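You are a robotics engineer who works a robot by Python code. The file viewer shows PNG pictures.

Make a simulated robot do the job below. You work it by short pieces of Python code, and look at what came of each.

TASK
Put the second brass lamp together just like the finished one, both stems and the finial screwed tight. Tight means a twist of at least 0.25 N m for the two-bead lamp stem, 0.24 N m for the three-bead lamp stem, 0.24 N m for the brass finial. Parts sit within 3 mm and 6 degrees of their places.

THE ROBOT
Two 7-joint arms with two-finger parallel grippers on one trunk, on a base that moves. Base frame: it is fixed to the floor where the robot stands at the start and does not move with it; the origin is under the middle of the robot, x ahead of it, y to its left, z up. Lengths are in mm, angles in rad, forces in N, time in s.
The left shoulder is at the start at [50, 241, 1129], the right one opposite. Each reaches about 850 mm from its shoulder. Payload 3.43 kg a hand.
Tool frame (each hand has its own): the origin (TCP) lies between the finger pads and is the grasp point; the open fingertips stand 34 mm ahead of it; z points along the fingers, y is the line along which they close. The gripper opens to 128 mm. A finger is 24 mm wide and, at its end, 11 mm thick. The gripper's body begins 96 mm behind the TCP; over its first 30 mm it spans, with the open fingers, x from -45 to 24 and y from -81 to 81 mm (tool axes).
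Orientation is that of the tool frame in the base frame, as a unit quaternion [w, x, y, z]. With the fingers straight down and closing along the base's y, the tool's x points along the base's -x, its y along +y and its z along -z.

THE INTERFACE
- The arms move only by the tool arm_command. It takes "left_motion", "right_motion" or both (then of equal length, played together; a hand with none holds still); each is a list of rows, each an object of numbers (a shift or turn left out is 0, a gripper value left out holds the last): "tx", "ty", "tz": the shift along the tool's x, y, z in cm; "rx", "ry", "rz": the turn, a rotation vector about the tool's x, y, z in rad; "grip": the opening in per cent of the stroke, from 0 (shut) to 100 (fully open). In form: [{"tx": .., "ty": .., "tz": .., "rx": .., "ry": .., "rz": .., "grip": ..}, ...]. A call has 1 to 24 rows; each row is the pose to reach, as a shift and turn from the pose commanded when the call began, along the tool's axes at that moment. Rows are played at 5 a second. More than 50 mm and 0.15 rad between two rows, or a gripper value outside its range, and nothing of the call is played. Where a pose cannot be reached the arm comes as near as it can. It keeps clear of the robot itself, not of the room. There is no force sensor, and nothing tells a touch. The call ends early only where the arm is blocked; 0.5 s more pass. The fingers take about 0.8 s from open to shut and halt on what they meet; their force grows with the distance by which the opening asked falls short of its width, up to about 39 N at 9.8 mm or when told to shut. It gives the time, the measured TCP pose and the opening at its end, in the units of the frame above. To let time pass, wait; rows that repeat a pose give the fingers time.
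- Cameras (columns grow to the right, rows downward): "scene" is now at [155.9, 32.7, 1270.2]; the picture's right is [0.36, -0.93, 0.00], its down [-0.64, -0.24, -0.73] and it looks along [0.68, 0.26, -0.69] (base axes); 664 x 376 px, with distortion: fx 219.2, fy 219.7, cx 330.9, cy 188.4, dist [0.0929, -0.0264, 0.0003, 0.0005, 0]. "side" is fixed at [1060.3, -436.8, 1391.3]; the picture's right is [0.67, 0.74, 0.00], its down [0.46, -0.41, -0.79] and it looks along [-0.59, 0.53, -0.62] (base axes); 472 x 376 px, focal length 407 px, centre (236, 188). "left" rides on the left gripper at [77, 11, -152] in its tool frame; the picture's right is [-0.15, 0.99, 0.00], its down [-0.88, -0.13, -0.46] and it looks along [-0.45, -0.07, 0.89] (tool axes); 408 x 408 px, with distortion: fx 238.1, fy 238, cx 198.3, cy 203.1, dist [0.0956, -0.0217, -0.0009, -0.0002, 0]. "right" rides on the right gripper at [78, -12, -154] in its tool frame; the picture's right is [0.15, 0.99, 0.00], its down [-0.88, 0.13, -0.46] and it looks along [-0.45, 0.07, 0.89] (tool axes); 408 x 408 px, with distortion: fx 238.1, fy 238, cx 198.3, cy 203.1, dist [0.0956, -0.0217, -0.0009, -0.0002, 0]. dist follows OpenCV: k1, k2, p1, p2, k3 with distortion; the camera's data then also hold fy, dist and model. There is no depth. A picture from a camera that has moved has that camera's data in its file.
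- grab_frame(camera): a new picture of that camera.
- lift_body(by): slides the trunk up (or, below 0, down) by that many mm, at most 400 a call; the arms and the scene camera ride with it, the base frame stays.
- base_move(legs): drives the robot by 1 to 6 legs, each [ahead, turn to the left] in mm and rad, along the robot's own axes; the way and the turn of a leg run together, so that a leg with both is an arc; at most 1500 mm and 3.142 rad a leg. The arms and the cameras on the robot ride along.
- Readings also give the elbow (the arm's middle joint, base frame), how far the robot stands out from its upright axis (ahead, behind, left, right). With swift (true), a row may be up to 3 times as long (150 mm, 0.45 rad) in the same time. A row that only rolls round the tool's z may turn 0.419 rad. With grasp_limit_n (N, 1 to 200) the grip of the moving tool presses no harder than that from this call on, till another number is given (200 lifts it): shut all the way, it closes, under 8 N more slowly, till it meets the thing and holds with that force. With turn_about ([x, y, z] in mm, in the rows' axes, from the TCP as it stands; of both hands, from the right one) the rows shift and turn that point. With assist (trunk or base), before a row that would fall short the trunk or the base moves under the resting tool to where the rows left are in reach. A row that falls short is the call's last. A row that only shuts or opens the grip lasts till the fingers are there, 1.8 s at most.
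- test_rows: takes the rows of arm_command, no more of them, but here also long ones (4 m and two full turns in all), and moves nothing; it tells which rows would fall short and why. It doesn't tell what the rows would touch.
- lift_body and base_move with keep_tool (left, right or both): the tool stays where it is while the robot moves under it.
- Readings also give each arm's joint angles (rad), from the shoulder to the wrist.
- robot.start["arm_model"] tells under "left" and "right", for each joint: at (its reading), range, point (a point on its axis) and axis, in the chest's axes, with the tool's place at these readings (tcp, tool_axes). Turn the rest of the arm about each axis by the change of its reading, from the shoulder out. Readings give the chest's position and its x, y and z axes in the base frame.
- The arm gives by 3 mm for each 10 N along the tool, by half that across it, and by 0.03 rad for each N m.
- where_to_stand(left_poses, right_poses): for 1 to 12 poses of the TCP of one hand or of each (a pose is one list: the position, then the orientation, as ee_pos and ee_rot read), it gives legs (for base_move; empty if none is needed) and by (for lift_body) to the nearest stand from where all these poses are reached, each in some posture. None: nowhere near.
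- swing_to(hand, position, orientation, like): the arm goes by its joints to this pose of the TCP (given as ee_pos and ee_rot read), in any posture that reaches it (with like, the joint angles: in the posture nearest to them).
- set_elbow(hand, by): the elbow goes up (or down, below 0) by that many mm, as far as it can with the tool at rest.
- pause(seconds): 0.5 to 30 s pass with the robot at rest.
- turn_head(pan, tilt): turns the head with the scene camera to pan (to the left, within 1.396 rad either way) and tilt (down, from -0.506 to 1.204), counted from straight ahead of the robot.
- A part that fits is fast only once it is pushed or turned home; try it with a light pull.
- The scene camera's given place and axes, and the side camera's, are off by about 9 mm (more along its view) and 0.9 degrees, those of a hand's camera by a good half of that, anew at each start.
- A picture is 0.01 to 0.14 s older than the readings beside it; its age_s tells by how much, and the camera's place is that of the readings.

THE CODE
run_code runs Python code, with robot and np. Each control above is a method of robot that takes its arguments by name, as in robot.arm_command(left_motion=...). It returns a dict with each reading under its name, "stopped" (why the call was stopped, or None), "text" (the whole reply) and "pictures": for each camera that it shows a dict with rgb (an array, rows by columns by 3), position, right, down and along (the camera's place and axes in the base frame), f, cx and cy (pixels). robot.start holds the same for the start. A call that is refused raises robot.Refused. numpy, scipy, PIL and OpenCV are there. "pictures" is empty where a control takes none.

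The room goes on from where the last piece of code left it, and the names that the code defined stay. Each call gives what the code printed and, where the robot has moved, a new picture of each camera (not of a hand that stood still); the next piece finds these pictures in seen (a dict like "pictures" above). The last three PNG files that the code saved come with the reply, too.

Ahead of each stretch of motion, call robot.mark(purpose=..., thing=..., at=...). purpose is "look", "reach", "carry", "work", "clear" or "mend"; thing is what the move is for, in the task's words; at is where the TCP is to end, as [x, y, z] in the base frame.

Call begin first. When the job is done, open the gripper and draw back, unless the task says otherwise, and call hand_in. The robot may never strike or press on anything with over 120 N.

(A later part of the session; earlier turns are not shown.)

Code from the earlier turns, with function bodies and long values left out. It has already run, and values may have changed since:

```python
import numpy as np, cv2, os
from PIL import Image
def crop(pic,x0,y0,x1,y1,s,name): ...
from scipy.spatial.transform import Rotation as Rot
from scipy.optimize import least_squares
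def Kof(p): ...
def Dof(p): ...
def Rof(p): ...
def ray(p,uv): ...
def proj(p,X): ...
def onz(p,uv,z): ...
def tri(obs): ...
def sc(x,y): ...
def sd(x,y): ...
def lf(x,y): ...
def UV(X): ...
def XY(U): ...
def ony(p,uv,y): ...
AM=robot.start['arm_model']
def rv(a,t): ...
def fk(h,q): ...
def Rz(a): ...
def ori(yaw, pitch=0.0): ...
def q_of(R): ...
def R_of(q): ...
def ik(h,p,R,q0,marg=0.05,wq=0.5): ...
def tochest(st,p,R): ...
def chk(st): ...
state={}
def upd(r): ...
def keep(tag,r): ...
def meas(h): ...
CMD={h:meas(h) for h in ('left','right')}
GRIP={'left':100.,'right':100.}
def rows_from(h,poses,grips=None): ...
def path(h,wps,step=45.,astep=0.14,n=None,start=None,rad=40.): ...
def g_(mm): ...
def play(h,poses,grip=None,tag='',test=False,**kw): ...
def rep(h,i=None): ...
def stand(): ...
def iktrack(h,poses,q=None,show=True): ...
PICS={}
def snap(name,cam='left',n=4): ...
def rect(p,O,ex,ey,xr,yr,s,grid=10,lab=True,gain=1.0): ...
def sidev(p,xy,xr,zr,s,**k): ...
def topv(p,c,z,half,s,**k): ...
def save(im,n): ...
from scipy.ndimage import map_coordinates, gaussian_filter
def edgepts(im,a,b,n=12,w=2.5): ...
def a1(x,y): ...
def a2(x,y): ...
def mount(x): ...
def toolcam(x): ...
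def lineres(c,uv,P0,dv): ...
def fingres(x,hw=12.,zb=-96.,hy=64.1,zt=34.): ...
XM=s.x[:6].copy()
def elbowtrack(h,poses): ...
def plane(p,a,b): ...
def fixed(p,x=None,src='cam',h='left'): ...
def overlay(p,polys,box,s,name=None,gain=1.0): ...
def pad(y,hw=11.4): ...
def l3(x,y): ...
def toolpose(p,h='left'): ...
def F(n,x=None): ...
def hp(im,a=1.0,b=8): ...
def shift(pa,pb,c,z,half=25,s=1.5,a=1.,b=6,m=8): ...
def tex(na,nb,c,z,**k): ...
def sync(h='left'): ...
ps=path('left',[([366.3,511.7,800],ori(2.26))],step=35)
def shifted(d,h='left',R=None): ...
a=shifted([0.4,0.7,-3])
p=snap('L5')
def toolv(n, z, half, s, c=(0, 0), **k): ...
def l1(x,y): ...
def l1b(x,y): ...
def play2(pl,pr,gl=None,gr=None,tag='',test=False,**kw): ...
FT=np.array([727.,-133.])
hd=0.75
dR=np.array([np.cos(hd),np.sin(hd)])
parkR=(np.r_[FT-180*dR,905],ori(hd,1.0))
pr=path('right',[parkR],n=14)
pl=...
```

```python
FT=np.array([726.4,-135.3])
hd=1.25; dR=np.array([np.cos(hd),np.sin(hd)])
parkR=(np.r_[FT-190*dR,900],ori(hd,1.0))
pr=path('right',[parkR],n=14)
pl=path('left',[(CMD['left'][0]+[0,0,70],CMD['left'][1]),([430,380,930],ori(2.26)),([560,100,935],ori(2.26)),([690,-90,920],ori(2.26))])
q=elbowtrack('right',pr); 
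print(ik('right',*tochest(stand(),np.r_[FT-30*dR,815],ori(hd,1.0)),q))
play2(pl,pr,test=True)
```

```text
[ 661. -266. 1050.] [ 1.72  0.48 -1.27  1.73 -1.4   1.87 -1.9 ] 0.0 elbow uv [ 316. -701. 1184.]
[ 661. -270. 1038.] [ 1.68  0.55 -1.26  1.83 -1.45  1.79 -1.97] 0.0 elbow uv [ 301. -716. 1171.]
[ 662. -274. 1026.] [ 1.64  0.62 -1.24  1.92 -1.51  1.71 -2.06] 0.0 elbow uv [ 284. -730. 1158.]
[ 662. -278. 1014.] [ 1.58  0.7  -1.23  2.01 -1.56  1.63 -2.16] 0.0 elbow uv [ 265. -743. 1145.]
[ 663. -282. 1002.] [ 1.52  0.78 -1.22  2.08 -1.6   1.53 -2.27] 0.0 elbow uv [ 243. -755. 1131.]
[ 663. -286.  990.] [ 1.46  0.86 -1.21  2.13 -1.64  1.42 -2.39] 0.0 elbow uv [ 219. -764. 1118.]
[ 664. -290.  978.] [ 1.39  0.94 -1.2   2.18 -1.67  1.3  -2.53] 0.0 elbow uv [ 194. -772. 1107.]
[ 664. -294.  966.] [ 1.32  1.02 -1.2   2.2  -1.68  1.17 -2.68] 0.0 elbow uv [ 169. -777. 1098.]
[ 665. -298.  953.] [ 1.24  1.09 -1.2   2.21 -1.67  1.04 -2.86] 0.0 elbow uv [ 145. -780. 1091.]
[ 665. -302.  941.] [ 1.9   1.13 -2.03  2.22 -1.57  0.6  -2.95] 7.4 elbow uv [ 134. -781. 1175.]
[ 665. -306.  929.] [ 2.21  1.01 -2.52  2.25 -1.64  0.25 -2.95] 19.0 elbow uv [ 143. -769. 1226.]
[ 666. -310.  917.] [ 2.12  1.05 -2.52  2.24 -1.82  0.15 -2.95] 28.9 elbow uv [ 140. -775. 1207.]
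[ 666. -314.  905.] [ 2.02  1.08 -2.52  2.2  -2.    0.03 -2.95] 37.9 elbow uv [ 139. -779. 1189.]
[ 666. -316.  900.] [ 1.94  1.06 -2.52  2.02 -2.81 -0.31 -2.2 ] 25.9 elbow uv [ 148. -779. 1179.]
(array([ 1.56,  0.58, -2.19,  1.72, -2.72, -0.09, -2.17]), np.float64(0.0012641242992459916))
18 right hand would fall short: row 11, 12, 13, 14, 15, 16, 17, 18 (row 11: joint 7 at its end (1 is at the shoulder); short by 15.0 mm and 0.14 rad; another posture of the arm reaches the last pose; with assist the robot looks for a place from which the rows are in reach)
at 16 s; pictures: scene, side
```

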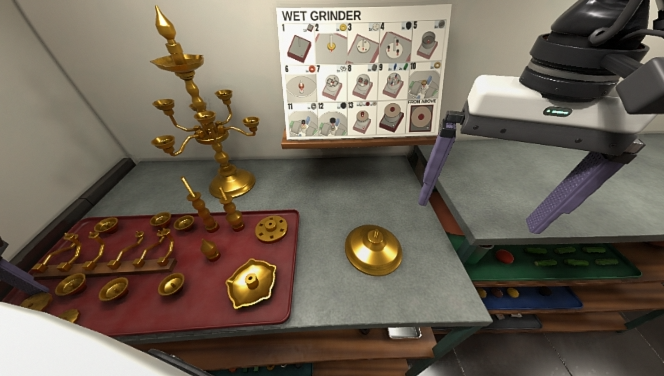

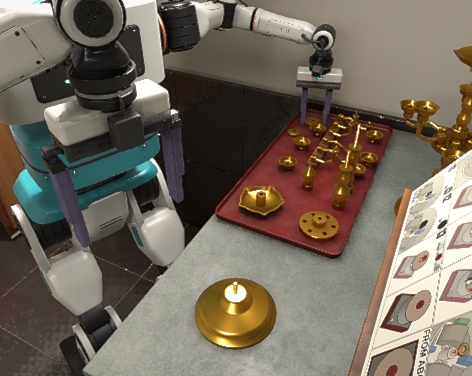

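```python
def track(h,poses,q):
    worst=0;mm=9; rg=np.array(AM[h]['range'])
    for p,R in poses:
        q,e=ik(h,*tochest(stand(),p,R),q); worst=max(worst,e); mm=min(mm,np.min(np.minimum(q-rg[:,0],rg[:,1]-q)))
    return q,worst,mm
for flip in (0,1):
  for hd in (0.8,0.95,1.1,1.3):
    for pt in (0.8,1.0):
        dR=np.array([np.cos(hd),np.sin(hd)]); Rr=ori(hd,pt)@(Rz(np.pi) if flip else np.eye(3))
        pk=(np.r_[FT-180*dR,900],Rr)
        mid=((CMD['right'][0]+pk[0])/2,ori(hd/2,pt/2)@Rz(np.pi/2*flip))
        q,w,m=track('right',path('right',[mid,pk],n=8),np.array(state['right_joint angles']))
        q2,w2,m2=track('right',path('right',[(np.r_[FT-35*dR,815],Rr)],start=pk,n=4),q)
        print(flip,hd,pt,np.round(q,2),round(w,1),round(m,2),'|',np.round(q2,2),round(w2,1),round(m2,2))
```

```text
0 0.8 0.8 [ 0.31  0.74 -0.49  2.46 -2.27  1.35 -2.95] 15.8 0.05 | [ 0.48  0.4  -0.85  1.99 -2.62  1.17 -2.95] 0.0 0.05
0 0.8 1.0 [ 0.14  0.98 -0.54  2.46 -2.34  0.81 -2.95] 24.1 0.05 | [ 0.36  0.48 -0.85  2.01 -2.7   0.86 -2.95] 0.0 0.05
0 0.95 0.8 [ 1.18  1.2  -1.44  2.4  -2.08  0.74 -2.82] 0.0 0.1 | [ 1.06  0.64 -1.49  1.93 -2.35  0.75 -2.69] 0.0 0.19
0 0.95 1.0 [ 1.    1.29 -1.43  2.4  -2.26  0.44 -2.8 ] 2.0 0.05 | [ 0.88  0.71 -1.41  1.94 -2.55  0.53 -2.67] 0.0 0.18
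0 1.1 0.8 [ 2.14  1.   -2.52  2.27 -1.81  0.24 -2.95] 8.6 0.05 | [ 1.57  0.57 -2.08  1.85 -2.16  0.31 -2.6 ] 0.0 0.06
0 1.1 1.0 [ 2.01  1.11 -2.52  2.25 -1.98  0.03 -2.95] 8.1 0.05 | [ 1.27  0.71 -1.83  1.85 -2.34  0.23 -2.69] 0.0 0.07
0 1.3 0.8 [ 2.1   0.92 -2.52  2.18 -1.92  0.18 -2.95] 47.4 0.05 | [ 1.82  0.37 -2.46  1.7  -2.76 -0.14 -1.89] 36.4 0.05
0 1.3 1.0 [ 1.94  0.98 -2.52  1.94 -2.81 -0.39 -2.18] 38.4 0.05 | [ 1.59  0.56 -2.25  1.69 -2.73 -0.18 -2.16] 6.8 0.05
1 0.8 0.8 [ 0.13  0.32 -0.22  2.46 -2.4   1.69 -0.13] 15.9 0.05 | [ 0.23  0.1  -0.52  1.99 -2.75  1.34 -0.19] 0.0 0.07
1 0.8 1.0 [-0.09 -0.33  0.18  2.46 -2.51  1.8  -0.85] 19.1 0.05 | [-0.07 -0.35 -0.14  2.01 -2.8   1.27 -0.83] 0.0 0.05
1 0.95 0.8 [ 0.98  1.18 -1.23  2.4  -2.06  0.81  0.27] 0.0 0.11 | [ 0.93  0.63 -1.33  1.93 -2.35  0.83  0.34] 0.0 0.19
1 0.95 1.0 [ 0.79  1.28 -1.19  2.4  -2.21  0.49  0.25] 0.0 0.11 | [ 0.75  0.68 -1.25  1.94 -2.48  0.59  0.31] 0.0 0.18
1 1.1 0.8 [ 1.04  1.18 -1.24  2.23 -1.7   0.77 -0.17] 0.0 0.18 | [ 0.98  0.64 -1.35  1.85 -2.08  0.76  0.03] 0.0 0.34
1 1.1 1.0 [ 0.9   1.27 -1.23  2.22 -1.55  0.48 -0.43] 0.0 0.2 | [ 0.84  0.7  -1.29  1.85 -2.06  0.51 -0.11] 0.0 0.35
1 1.3 0.8 [ 1.07  1.09 -1.19  1.97 -1.35  0.91 -0.66] 0.0 0.18 | [ 1.03  0.63 -1.35  1.71 -1.71  0.76 -0.43] 0.0 0.57
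1 1.3 1.0 [ 0.9   1.14 -1.12  1.94 -1.12  0.75 -0.95] 0.0 0.2 | [ 0.92  0.68 -1.32  1.69 -1.49  0.57 -0.72] 0.0 0.6
at 16 s; pictures: none, as the robot has not moved
```

```python
hd=1.4; pt=1.35; dR=np.array([np.cos(hd),np.sin(hd)]); Rr=ori(hd,pt)@Rz(np.pi)
parkR=(np.r_[FT-200*dR,930],Rr)
pr=path('right',[parkR],astep=0.145)
print(len(pr),Rot.from_matrix(Rr@CMD['right'][1].T).as_rotvec())
q=elbowtrack('right',pr)
print(track('right',path('right',[(np.r_[FT-35*dR,812],ori(hd,1.2)@Rz(np.pi))],start=parkR,n=4),q))
play2(pl,pr,test=True)
```

```text
16 [ 1.17  0.95 -1.41]
[ 662. -267. 1053.] [ 1.72  0.47 -1.27  1.66 -1.34  1.89 -1.82] 0.0 elbow uv [ 319. -699. 1183.]
[ 664. -271. 1044.] [ 1.67  0.51 -1.26  1.64 -1.3   1.84 -1.78] 0.0 elbow uv [ 309. -709. 1170.]
[ 666. -276. 1036.] [ 1.63  0.56 -1.24  1.63 -1.27  1.8  -1.74] 0.0 elbow uv [ 299. -720. 1157.]
[ 668. -280. 1027.] [ 1.58  0.61 -1.22  1.61 -1.22  1.75 -1.7 ] 0.0 elbow uv [ 287. -729. 1143.]
[ 670. -285. 1019.] [ 1.52  0.66 -1.2   1.61 -1.18  1.7  -1.67] 0.0 elbow uv [ 274. -738. 1130.]
[ 673. -289. 1010.] [ 1.47  0.72 -1.18  1.6  -1.14  1.64 -1.64] 0.0 elbow uv [ 259. -746. 1117.]
[ 675. -294. 1002.] [ 1.41  0.77 -1.16  1.6  -1.09  1.58 -1.61] 0.0 elbow uv [ 244. -753. 1105.]
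[ 677. -299.  993.] [ 1.35  0.82 -1.15  1.6  -1.04  1.51 -1.59] 0.0 elbow uv [ 227. -758. 1093.]
[ 679. -303.  984.] [ 1.28  0.87 -1.13  1.6  -0.99  1.44 -1.57] 0.0 elbow uv [ 211. -763. 1081.]
[ 681. -308.  976.] [ 1.21  0.91 -1.12  1.61 -0.93  1.36 -1.55] 0.0 elbow uv [ 193. -767. 1071.]
[ 683. -312.  967.] [ 1.14  0.96 -1.1   1.62 -0.87  1.28 -1.54] 0.0 elbow uv [ 176. -769. 1062.]
[ 685. -317.  959.] [ 1.06  1.   -1.08  1.63 -0.8   1.2  -1.54] 0.0 elbow uv [ 159. -770. 1054.]
[ 687. -321.  950.] [ 0.98  1.04 -1.07  1.64 -0.73  1.12 -1.54] 0.0 elbow uv [ 143. -770. 1047.]
[ 689. -326.  942.] [ 0.9   1.07 -1.05  1.66 -0.64  1.04 -1.56] 0.0 elbow uv [ 127. -770. 1041.]
[ 692. -331.  933.] [ 0.81  1.1  -1.03  1.67 -0.55  0.95 -1.58] 0.0 elbow uv [ 112. -768. 1035.]
[ 692. -332.  930.] [ 0.77  1.11 -1.02  1.68 -0.51  0.92 -1.59] 0.0 elbow uv [ 107. -768. 1032.]
(array([ 0.88,  0.66, -1.32,  1.51, -0.86,  0.59, -1.42]), np.float64(0.0005191230372865496), np.float64(0.8366553990242993))
18 every row is in reach
at 16 s; pictures: scene, side
```

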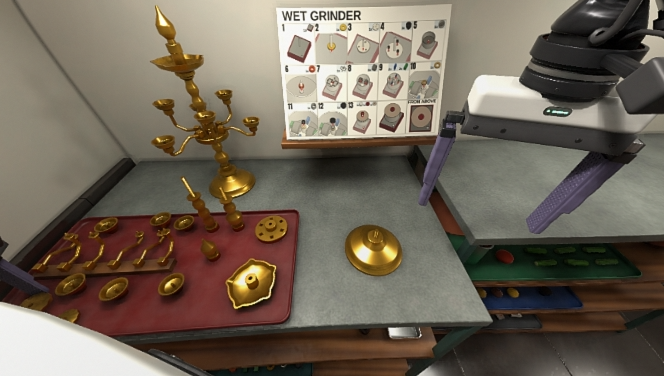

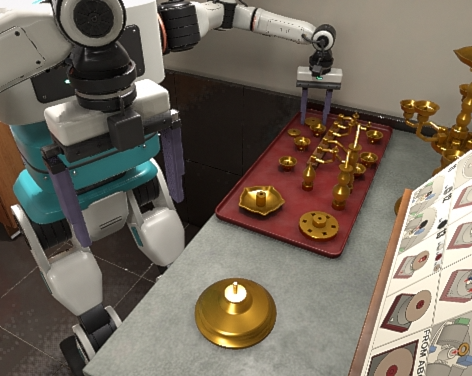

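```python
robot.mark(purpose='carry',thing='large scalloped disc',at=[726,-135,846])
r=play2(pl,pr,tag='disc near foot')
snap('L6'); snap('R6','right'); snap('S6','scene',2); snap('D6','side',2)
save([topv(F('L6'),FT,762,90,4),topv(F('L6'),FT,812,30,12,grid=5)],'a.png')
save([toolv('L6',25,45,8,gain=1.3),topv(F('L6'),FT,837,20,18,grid=5)],'b.png')
```

```text
[8] left t 19.7 pos [686.  -92.2 920.6] err [-4.  -2.2  0.6] rot err(base,mrad) [ 0.85  1.81 -0.97] open 55.0 q [1.653, 0.461, -1.595, 1.709, -1.496, 1.574, 0.398] chest [234.3, -159.0, 1131.5]
[8] right t 19.7 pos [ 692.9 -333.3  931.5] err [ 0.49 -0.91  1.5 ] rot err(base,mrad) [ 0.27 -3.75  0.99] open 128.2 q [0.887, 1.136, -1.161, 1.682, -0.431, 0.899, -1.642] chest [234.3, -159.0, 1131.5]
at 20 s; pictures: scene, right, left, side, a.png, b.png
```

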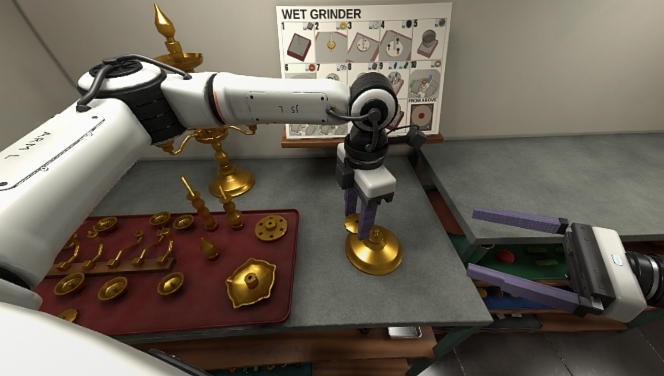

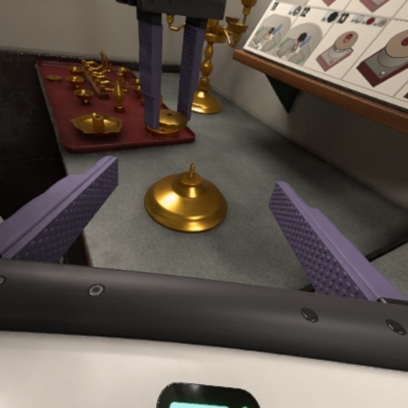

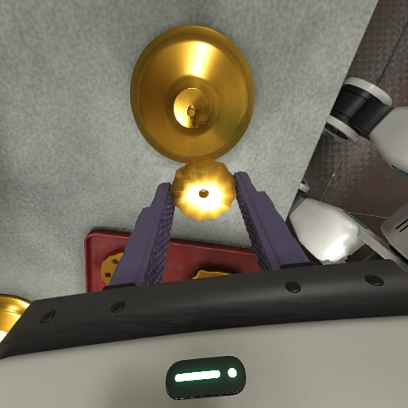

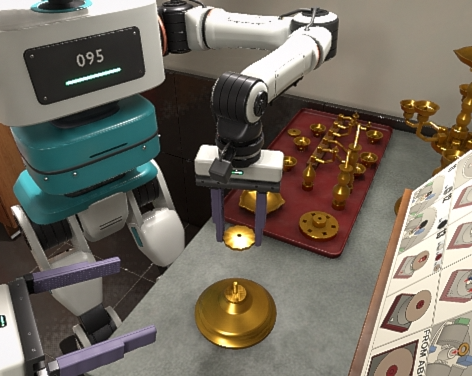

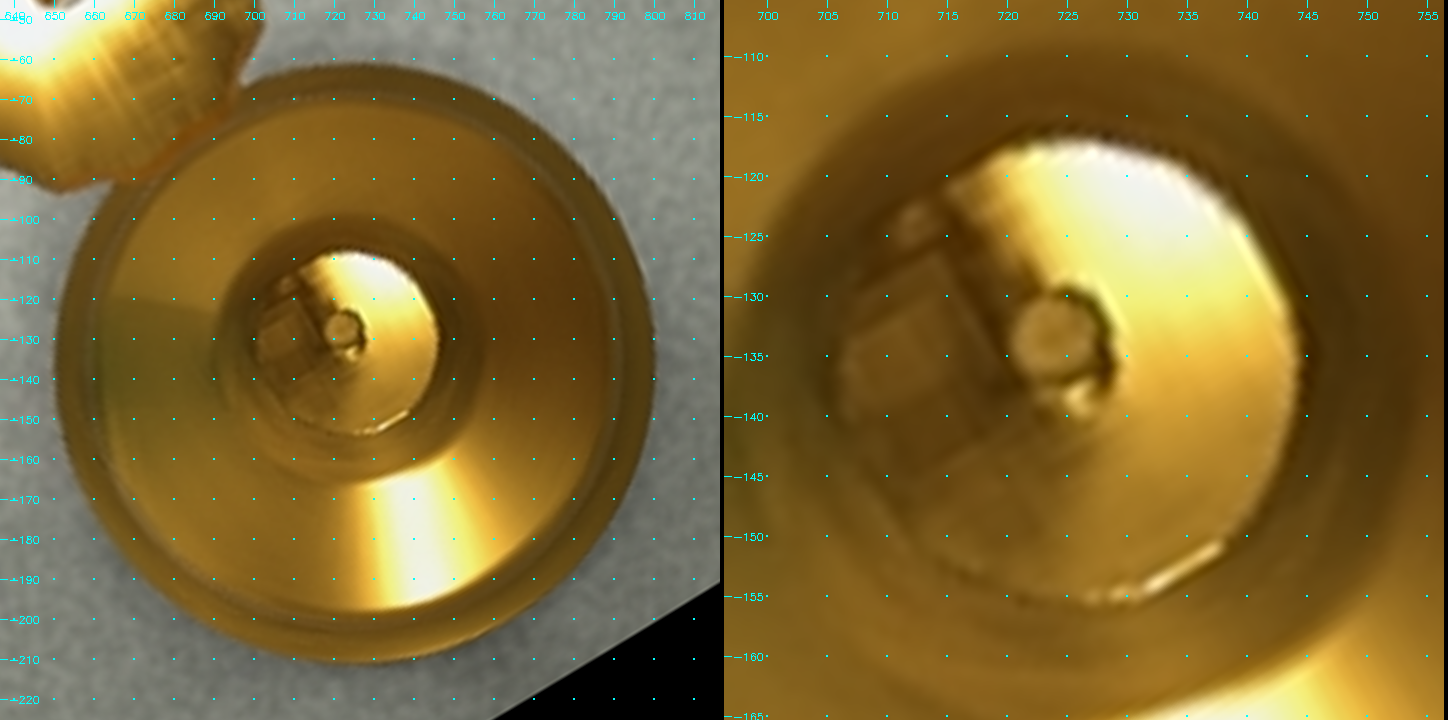

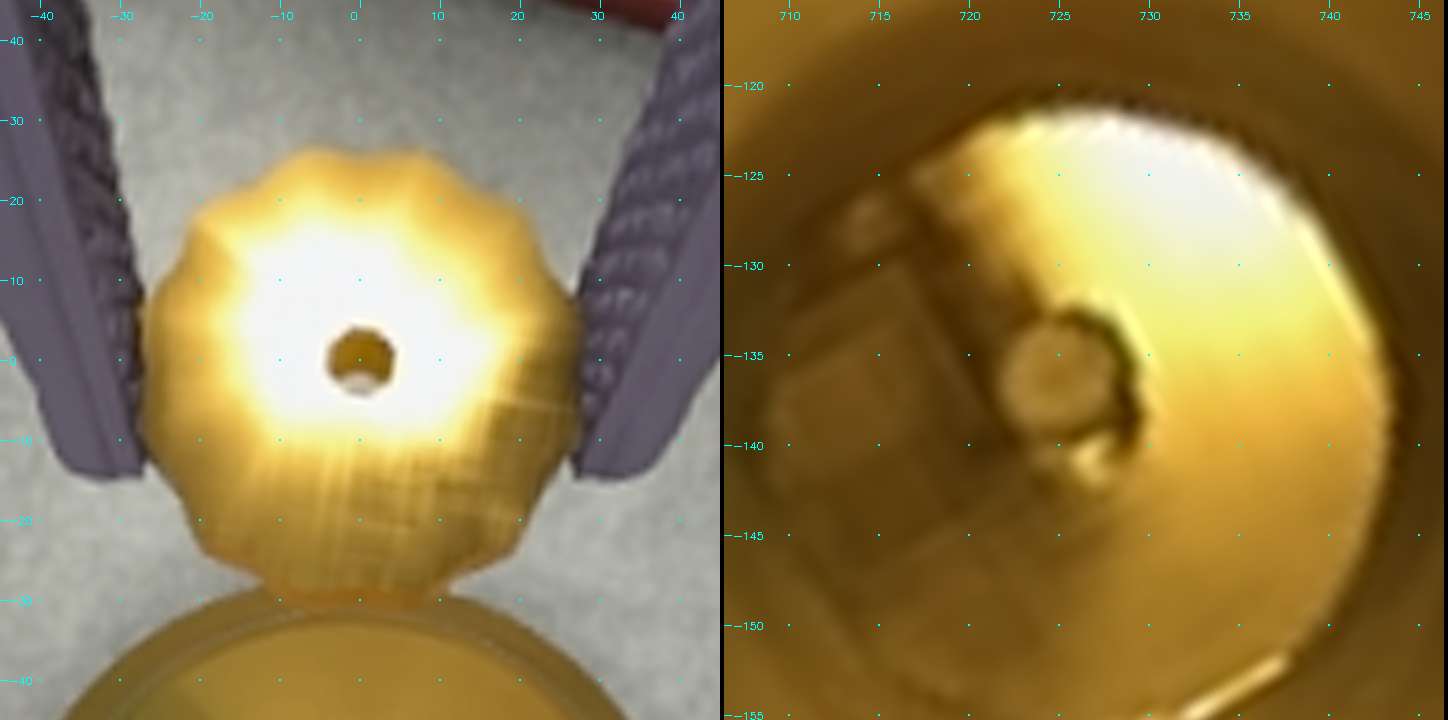

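```python
p=PICS['R6']; crop(p,10,145,130,285,7,'a1.png'); crop(p,255,160,375,300,7,'a2.png')
g=lambda n:(255*(np.array(Image.open(n))/255.)**(1/1.4)).astype(np.uint8)
save([g('a1.png'),g('a2.png')],'a.png')
for n in ('R0','R1','R6'):
    p=PICS[n]; s=p['state']; Rt=R_of(s['right_ee_rot']); print(n,Rt.T@(p['position']-s['right_ee_pos']),(Rt.T@Rof(p)).T.round(4).tolist())
def sample(p,W,ch=None,order=3):
    uv=proj(p,W.reshape(-1,3)); im=p['rgb'].astype(float)
    out=np.stack([map_coordinates(im[...,k],[uv[:,1],uv[:,0]],order=order,mode='nearest') for k in range(3)],-1)
    ok=(uv>=1).all(1)&(uv[:,0]<im.shape[1]-2)&(uv[:,1]<im.shape[0]-2)
    return out.reshape(W.shape[:-1]+(3,)),ok.reshape(W.shape[:-1])
def circ(p,c,z,r,w=3.,ang=(0,360),n=90,free=True,wt=None,it=2,sig=.25,O=None):
    """fit a horizontal circle; wt: colour weights giving a value that falls outward (None: any edge)"""
    c=np.array(c[:2],float)
    A=np.radians(np.concatenate([np.linspace(a,b,max(3,int(n*(b-a)/360)),endpoint=False) for a,b in np.reshape(ang,(-1,2))]))
    U=np.c_[np.cos(A),np.sin(A)]
    for _ in range(it):
        ts=np.linspace(-w,w,41); XYs=c+U[:,None,:]*(r+ts)[None,:,None]
        V,ok=sample(p,np.concatenate([XYs,np.full(XYs.shape[:2]+(1,),z)],-1))
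        G=np.gradient(V,axis=1); g=np.linalg.norm(G,axis=2) if wt is None else np.clip(-G@np.array(wt,float),0,None)
        pts=[]
        for i in range(len(A)):
            k=g[i].argmax()
            if not ok[i].all() or k in(0,40) or g[i,k]<=0: continue
            a=k;b=k
            while a>0 and g[i,a-1]>.55*g[i,k]: a-=1
            while b<40 and g[i,b+1]>.55*g[i,k]: b+=1
            ww=g[i,a:b+1]-.55*g[i,k]; pts.append(c+U[i]*(r+ww@ts[a:b+1]/ww.sum()))
        pts=np.array(pts); r0=r
        s=least_squares(lambda x:np.linalg.norm(pts-x[:2],axis=1)-(x[2] if free else r0),[*c,r],loss='cauchy',f_scale=sig)
        c=s.x[:2]; r=s.x[2] if free else r0
    good=np.abs(s.fun)<2.5*sig
    return dict(c=c,r=r,z=z,n=int(good.sum()),N=len(A),rms=float(np.sqrt(np.mean(s.fun[good]**2))),uv=proj(p,np.c_[pts[good],np.full(good.sum(),z)]))
def pc_(f): return '(%.2f, %.2f) z %.1f r %.2f n %d/%d rms %.2f'%(*f['c'],f['z'],f['r'],f['n'],f['N'],f['rms'])
FT=np.array([725.2,-136.1])
for n in ('L1','L6'):
    print(n,'rim',pc_(circ(F(n),FT,765,74.5,4,wt=(0,0,-1)))); print(n,'neck',pc_(circ(F(n),FT,812,19,2.5)))
```

```text
R0 [  78.1  -12.  -153.2] [[0.1464, 0.9892, -0.0004], [-0.88, 0.1301, -0.4567], [-0.4518, 0.0672, 0.8896]]
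R1 [  76.6   -12.36 -153.4 ] [[0.1481, 0.989, 0.0009], [-0.8793, 0.1321, -0.4575], [-0.4526, 0.067, 0.8892]]
R6 [  77.04  -11.6  -152.92] [[0.147, 0.9891, -0.0001], [-0.8815, 0.131, -0.4537], [-0.4488, 0.0668, 0.8911]]
L1 rim (726.60, -133.28) z 765.0 r 74.87 n 73/90 rms 0.30
L1 neck (727.02, -135.30) z 812.0 r 18.94 n 76/90 rms 0.29
L6 rim (725.23, -136.52) z 765.0 r 74.44 n 79/90 rms 0.17
L6 neck (725.17, -136.39) z 812.0 r 19.02 n 81/90 rms 0.28
at 20 s; pictures: a1.png, a2.png, a.png
```

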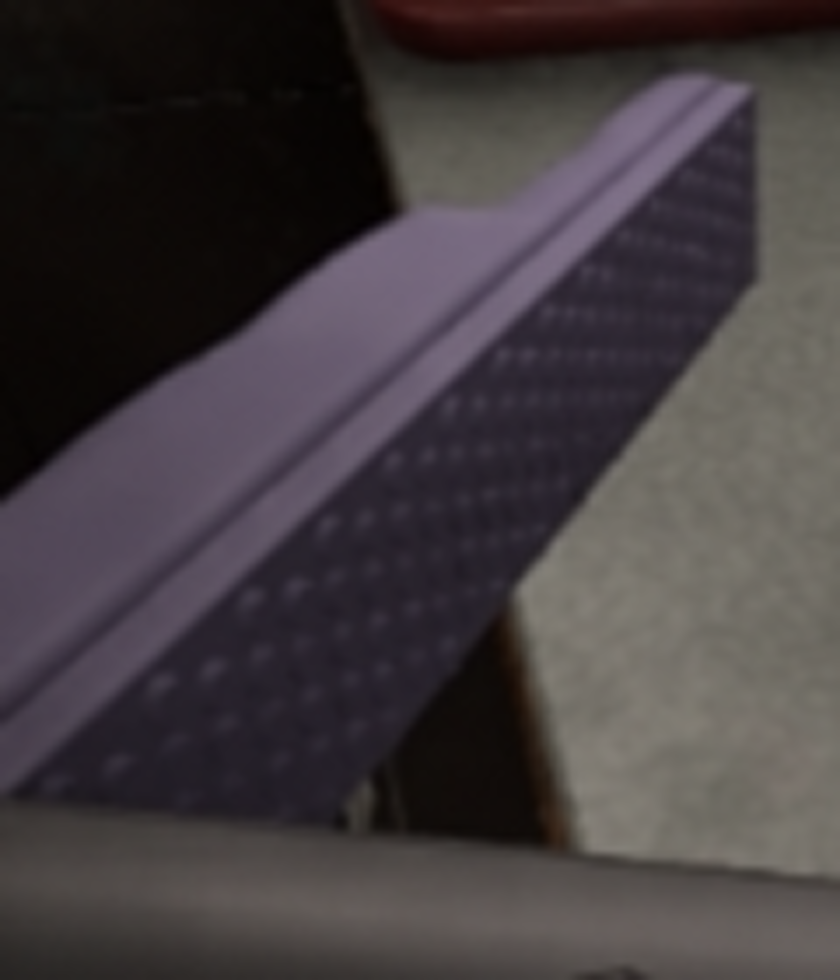

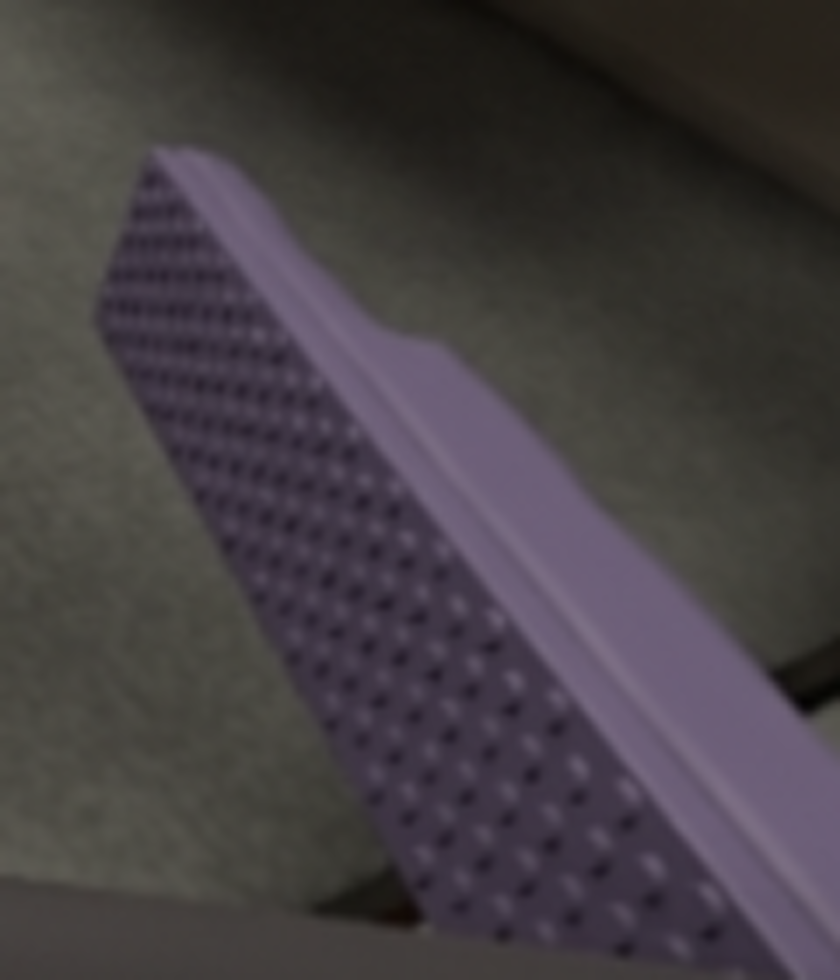

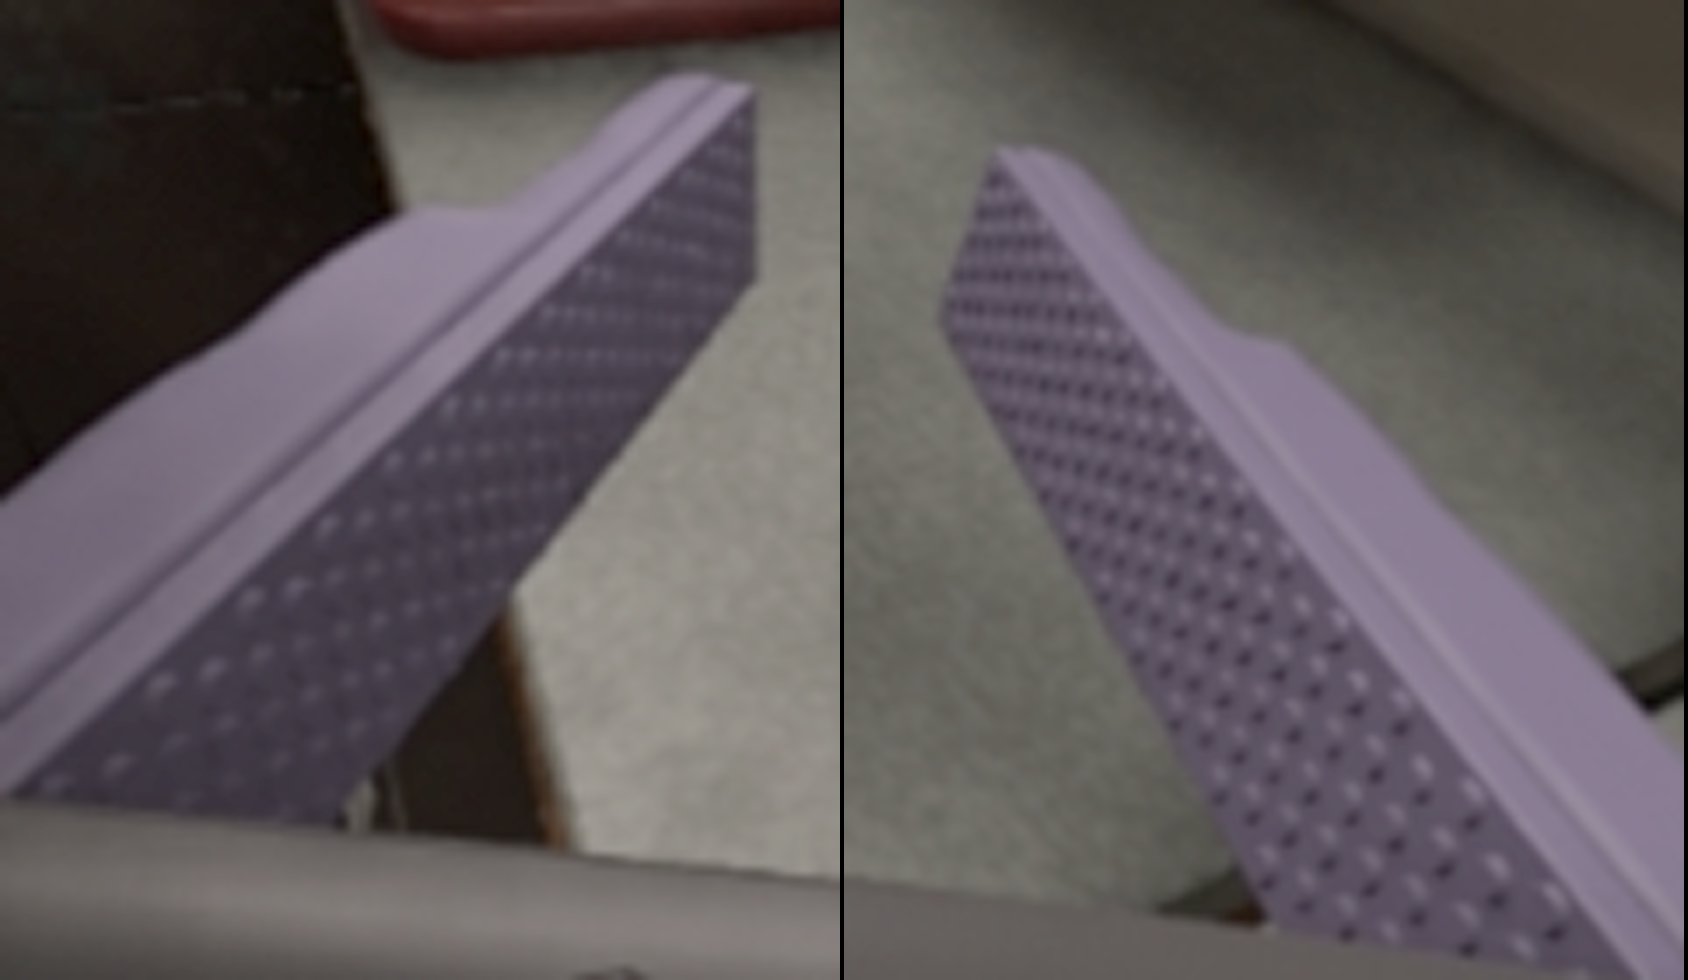

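```python
im=PICS['R6']['rgb']
b1=lambda x,y:np.array([10+(x+.5)/7-.5,145+(y+.5)/7-.5]); b2=lambda x,y:np.array([255+(x+.5)/7-.5,160+(y+.5)/7-.5])
ER={'Lfar':edgepts(im,b1(745,297),b1(530,570)),'Ltip':edgepts(im,b1(756,115),b1(757,262),6),'Lnear':edgepts(im,b1(725,118),b1(60,760)),
    'Rfar':edgepts(im,b2(108,342),b2(400,875)),'Rtip':edgepts(im,b2(147,168),b2(103,302),6),'Rnear':edgepts(im,b2(170,175),b2(770,945)),
    'body':edgepts(im,b1(600,857),b2(300,912),14,4)}
RmR=np.array([[0.147,0.9891,0],[-0.8802,0.131,-0.456],[-0.4511,0.067,0.89]]).T; u,s_,vt=np.linalg.svd(RmR); RmR=u@vt; tmR=np.array([77.3,-12,-153.2])
def toolcamR(x):
    R=Rot.from_rotvec(x[3:6]/1000).as_matrix()@RmR; c=toolcam(XM); c.update(position=tmR+x[:3],right=R[:,0],down=R[:,1],along=R[:,2]); return c
def fingresR(x,hw=11.37,hy=64.1):
    c=toolcamR(x)
    return np.r_[lineres(c,ER['Lfar'],[-hw,-hy,0],[0,0,1]),lineres(c,ER['Rfar'],[-hw,hy,0],[0,0,1]),lineres(c,ER['Rnear'],[hw,hy,0],[0,0,1]),lineres(c,ER['Lnear'],[hw,-hy,0],[0,0,1]),
      lineres(c,ER['Ltip'],[0,-hy,34],[1,0,0]),lineres(c,ER['Rtip'],[0,hy,34],[1,0,0]),lineres(c,ER['body'],[20,0,x[6]],[0,1,0])]
s=least_squares(lambda x:np.r_[fingresR(x)/.2,x[:3]/5,x[3:6]/8],np.r_[np.zeros(6),-92.3],loss='soft_l1'); print(s.x,np.abs(fingresR(s.x)).max()); XR=s.x[:6].copy()
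def FR(n):
    p=PICS[n]; s=p['state']; Rf=np.array(s['chest axes']).T@fk('right',s['right_joint angles'])[1]; u,_,vt=np.linalg.svd(Rf)
    Rc=Rot.from_matrix([Rof(p)@RmR.T,R_of(s['right_ee_rot']),u@vt]).mean().as_matrix(); pc=np.array(s['right_ee_pos']); c=toolcamR(XR); R=Rc@Rof(c)
    q=dict(p); q.update(position=pc+Rc@c['position'],right=R[:,0],down=R[:,1],along=R[:,2],tcp=pc,Rt=Rc); return q
def TC(n):
    c=toolcam(XM); c['rgb']=PICS[n]['rgb']; return c
f=circ(TC('L6'),(0,0),25,4.2,1.5,ang=(60,300),n=40); print('hole in tool',pc_(f))
FT=np.array([725.2,-136.4])
def aim(p,h='left'):
    """command that should bring the measured TCP to p"""
    return np.array(p,float)+CMD[h][0]-meas(h)[0]
ps=path('left',[(aim([*FT,877]),ori(2.26))],step=30)
r=play('left',ps,tag='disc above stud')
snap('L7'); snap('R7','right')
p=F('L7'); print(p['tcp'],'rim',pc_(circ(p,FT,765,74.44,3,ang=(-150,50),wt=(0,0,-1),free=False)),pc_(circ(p,FT,765,74.44,3,ang=(-150,50),wt=(0,0,-1))))
print('hole in world',p['tcp']+p['Rt']@[*f['c'],25])
save([sidev(FR('R6'),FT,(-90,90),(720,920),4,gain=1.4),sidev(FR('R7'),FT,(-90,90),(720,920),4,gain=1.4)],'a.png')
```

```text
[ -1.57   2.21   3.77   1.23  -5.76  -5.31 -92.4 ] 1.060866078820018
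hole in tool (0.22, -0.14) z 25.0 r 4.21 n 26/26 rms 0.11
[9] left t 20.8 pos [ 726.6 -134.2  877.7] err [-2.6  0.   1.3] rot err(base,mrad) [ 0.85  1.81 -2.78] open 55.0 q [1.578, 0.279, -1.634, 1.438, -1.555, 1.513, 0.307] chest [234.3, -159.0, 1131.5]
[ 726.6 -134.2  877.7] rim (725.42, -135.50) z 765.0 r 74.44 n 39/50 rms 0.30 (725.73, -135.73) z 765.0 r 74.10 n 42/50 rms 0.27
hole in world [ 726.81 -134.27  852.7 ]
at 21 s; pictures: scene, left, side, a.png
```

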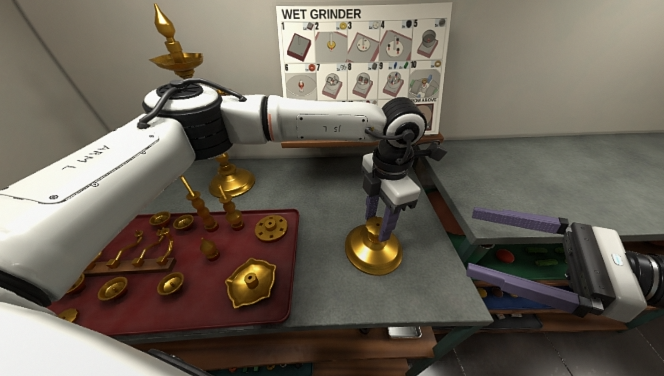

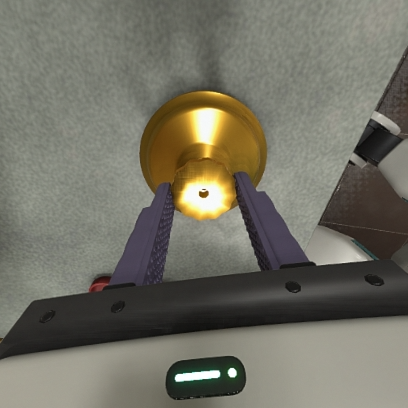

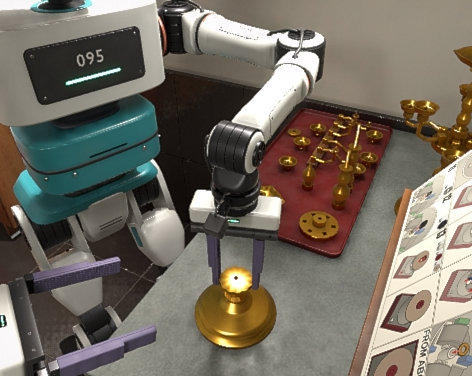

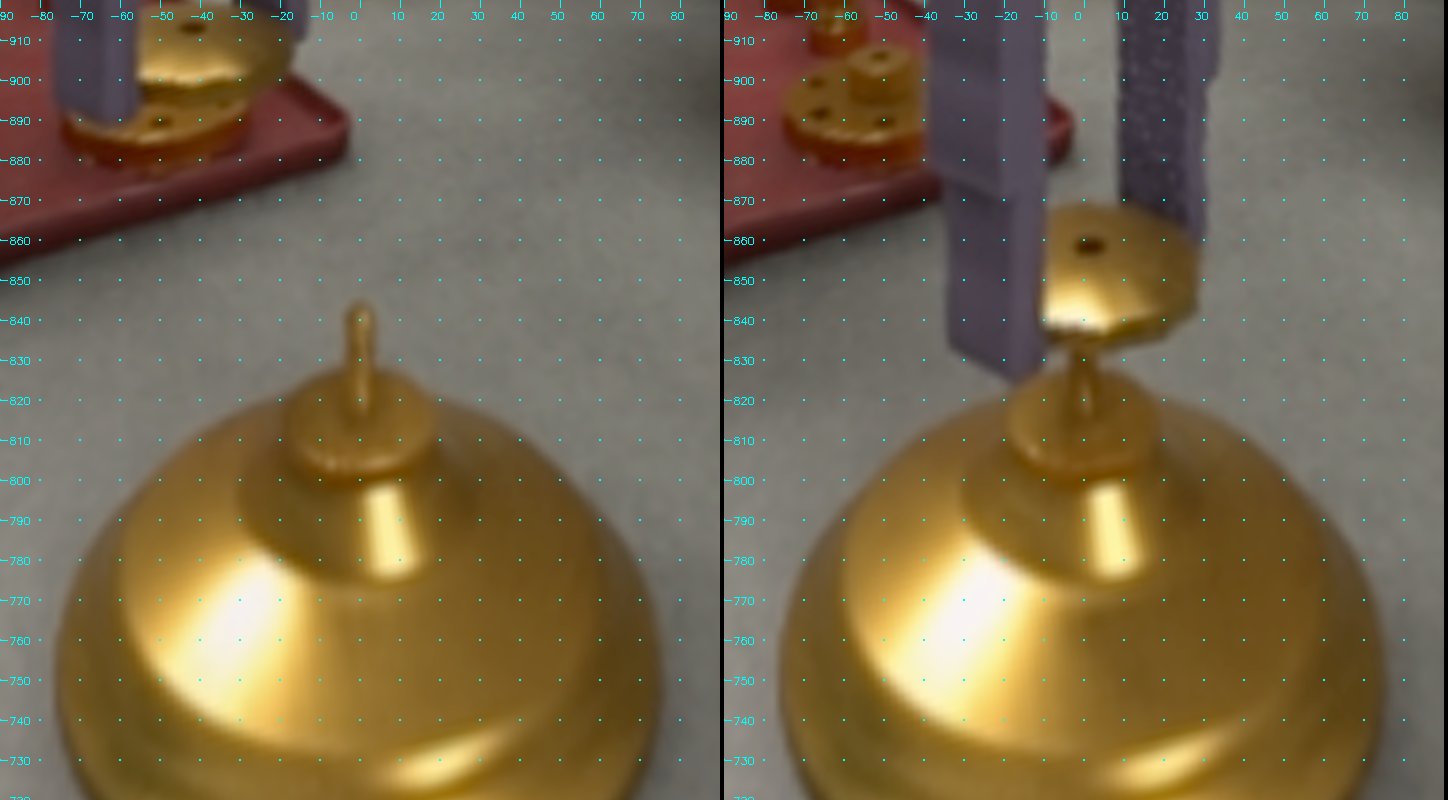

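```python
def nudge(d,n=2,h='left',tag='',R=None,**kw):
    p0,R0_=CMD[h]; tg=shifted(d,h,R)
    return play(h,path(h,[tg],n=n),tag=tag,**kw)
nudge([-1.3,-1.3,-4],tag='disc align')
snap('L8'); snap('R8','right')
p=F('L8'); print(p['tcp'],'rim',pc_(circ(p,FT,765,74.44,3,ang=(-150,50),wt=(0,0,-1),free=False)))
print('hole in world',p['tcp']+p['Rt']@[*f['c'],25])
for a,b in (('L6','L7'),('L7','L8')):
    print([ (np.round(shift(F(a),F(b),c,760,half=20,s=2,a=1.5,b=8,m=4)[0],2)) for c in [(820,-140),(800,-230),(720,-240),(820,-60)]])
save([sidev(FR('R8'),FT,(-40,40),(790,880),8,gain=1.4,grid=5),toolv('L8',25,45,8)],'a.png')
```

```text
[10] left t 21.5 pos [ 724.1 -136.3  874.2] err [-3.8 -0.8  1.8] rot err(base,mrad) [ 1.81 -0.85 -0.97] open 55.0 q [1.573, 0.276, -1.637, 1.442, -1.562, 1.508, 0.316] chest [234.1, -158.9, 1131.5]
[ 724.1 -136.3  874.2] rim (724.61, -136.68) z 765.0 r 74.44 n 32/50 rms 0.25
hole in world [ 724.38 -136.34  849.2 ]
[array([-0.37,  1.17]), array([nan, nan]), array([0.8 , 2.17]), array([0.07, 0.62])]
[array([-0.66, -1.01]), array([-1.14, -0.4 ]), array([-0.52, -0.92]), array([-0.94, -1.02])]
at 22 s; pictures: scene, left, side, a.png
```

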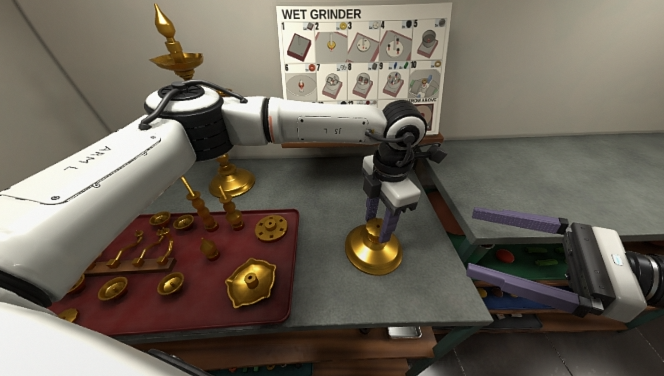

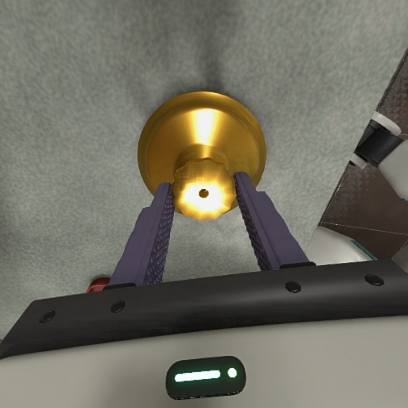

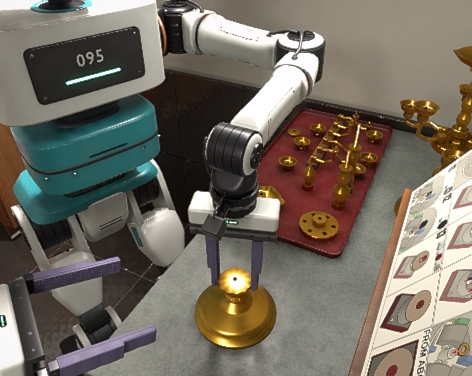

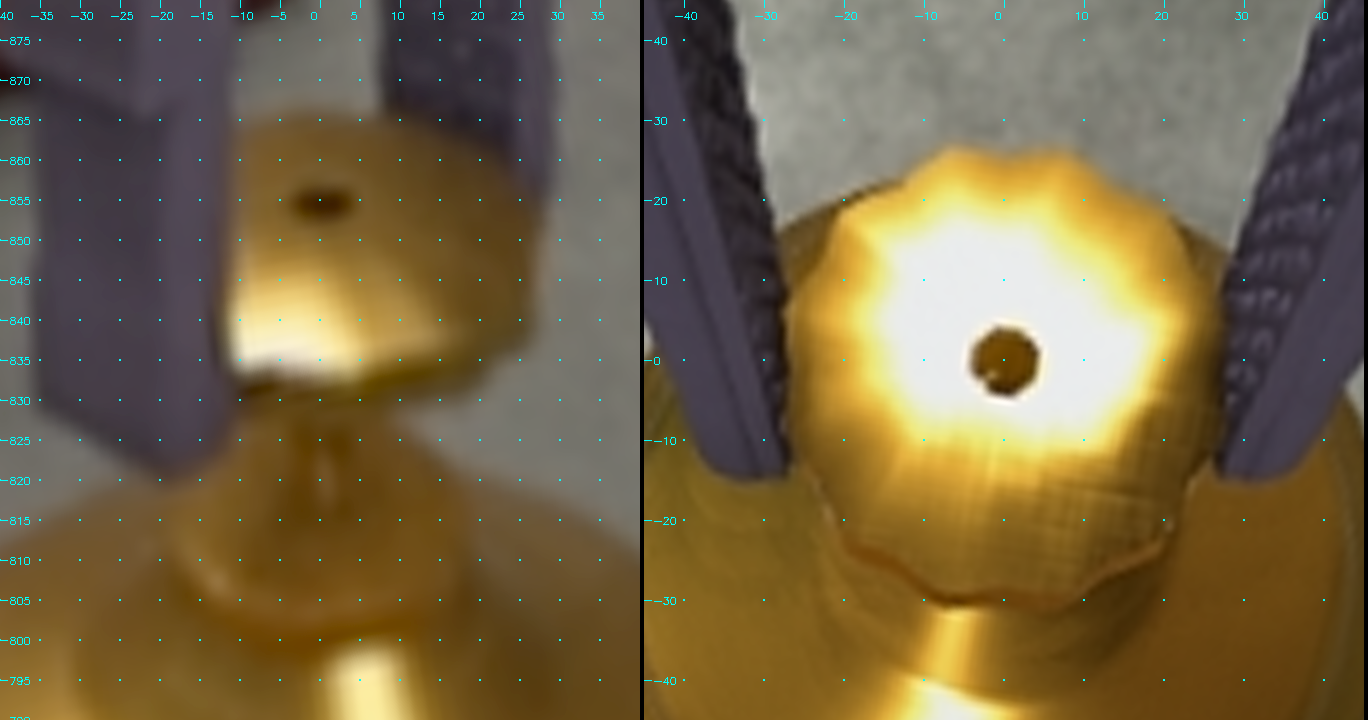

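```python
nudge([0.2,-0.2,-29],n=6,tag='disc down')
snap('L9'); snap('R9','right')
save([sidev(FR('R9'),FT,(-40,40),(780,870),8,gain=1.4,grid=5),toolv('L9',25,45,8)],'a.png')
```

```text
[11] left t 23.1 pos [ 725.  -135.8  849. ] err [-3.1 -0.1  5.6] rot err(base,mrad) [ 1.71  3.62 -2.78] open 55.0 q [1.529, 0.271, -1.66, 1.422, -1.592, 1.47, 0.304] chest [233.3, -158.5, 1131.0]
at 23 s; pictures: scene, left, side, a.png
```

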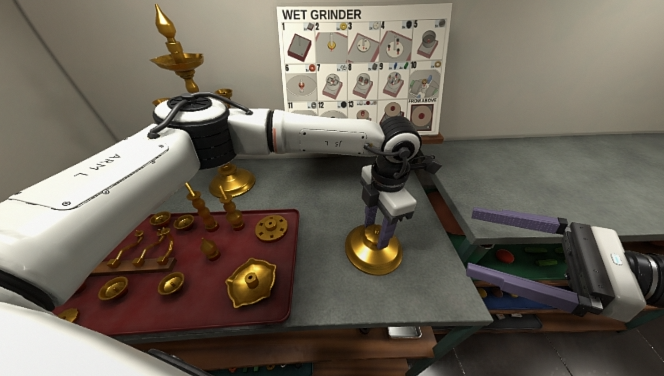

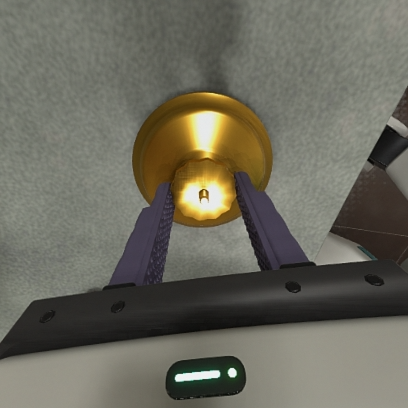

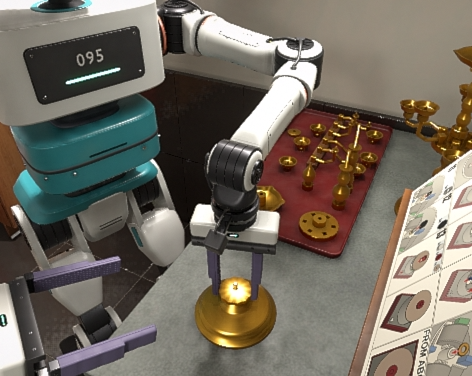

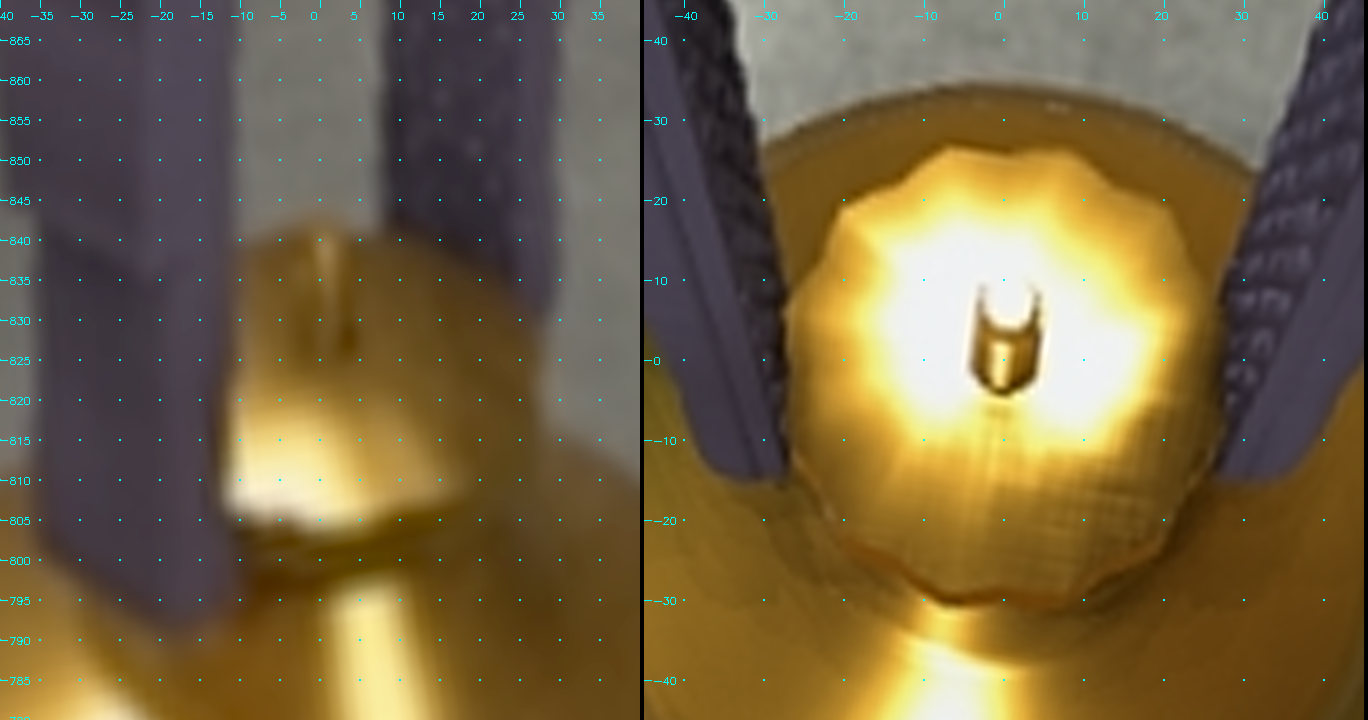

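```python
KP={'stud':([725.5,-135.8,837.5],sd(221,1052),sc(1221,542)),'hub':([689.4,145.6,793.8],sd(558,793),sc(825,528)),'stem2':([671.2,241.8,920.3],sd(677,522),None),
'disc':([371.3,418.4,773.5],sd(458,444),sc(295,752)),'big':([366,511.5,774.4],sd(532,402),sc(175,719)),'blk3':([482.6,426.3,789.7],sd(584,476),sc(385,614)),'cupC':([422.5,463.4,792.7],sd(552,432),sc(284,663))}
def adjcam(p,x):
    R=Rof(p)@Rot.from_rotvec(x[3:]/1000).as_matrix(); q=dict(p); q.update(position=p['position']+Rof(p)@x[:3],right=R[:,0],down=R[:,1],along=R[:,2]); return q
sol={}
for nm,i in (('D0',1),('S0',2)):
    s=least_squares(lambda x:np.r_[np.concatenate([proj(adjcam(PICS[nm],x),v[0])-v[i] for v in KP.values() if v[i] is not None])/.5,x[:3]/9,x[3:]/14],np.zeros(6)); print(nm,s.x,s.fun[:-6]*.5); sol[nm]=s.x
FD=lambda n:adjcam(PICS[n],sol['D0']); FS=lambda n:adjcam(PICS[n],sol['S0'])
for k,o in {'stem3 top':[(FS('S0'),sc(607,352)),(FD('D0'),sd(717,422)),(F('L0'),lf(787,738))],'stem3 collar':[(FS('S0'),sc(614,427)),(FD('D0'),sd(701,507)),(F('L0'),lf(759,667))],'finial tip':[(FS('S0'),sc(657,549)),(FD('D0'),sd(521,572)),(F('L0'),lf(618,528))],'bowl hole':[(FS('S0'),sc(818,668)),(FD('D0'),sd(325,695)),(F('L0'),lf(389,486))],
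 'hi cup':[(FS('S1'),(130+518/7,25+612/7)),(FD('D0'),np.array([380+328/7,20+600/7])),(F('L2'),(163,168))]}.items(): print(k,*tri(o))
save([sidev(FD('D0'),(671.1,241.9),(-35,35),(750,960),5,gain=1.3),sidev(FS('S2'),(671.1,241.9),(-35,35),(750,960),5,gain=1.3),sidev(FS('S2'),(646,308),(-35,35),(750,960),5,gain=1.3),sidev(F('L2'),(816,378),(-45,45),(790,1000),5,gain=1.3)],'a.png')
```

```text
D0 [ 5.22  0.02 -4.15  5.05 -5.05 -3.24] [-0.17 -0.17  0.56  0.12  0.01  0.18 -0.05  0.14 -0.04  0.01 -0.19  0.78 -0.14 -1.08]
S0 [ 0.82 -1.32 -8.53 -1.86  1.78  3.21] [ 0.12 -0.02 -0.16 -0.03  0.07  0.22 -0.17  0.05  0.03  0.63  0.1  -0.84]
stem3 top [646.44 307.45 948.08] [array([ 0.1, -0.2]), array([ 0.6, -0.3]), array([-0.7, -1.1])]
stem3 collar [644.86 308.2  888.02] [array([-0.2, -1.2]), array([-0.6,  0.9]), array([-0. , -1.2])]
finial tip [573.97 242.58 838.85] [array([ 0.2, -0. ]), array([ 0.3, -0.1]), array([-0.1, -0.5])]
bowl hole [543.33 108.35 795.86] [array([ 0.1, -0.1]), array([0.2, 0. ]), array([-0.1, -0.4])]
hi cup [ 775.01  314.08 1039.67] [array([-0.,  0.]), array([-0.2,  0.3]), array([0.2, 0.5])]
at 23 s; pictures: a.png
```

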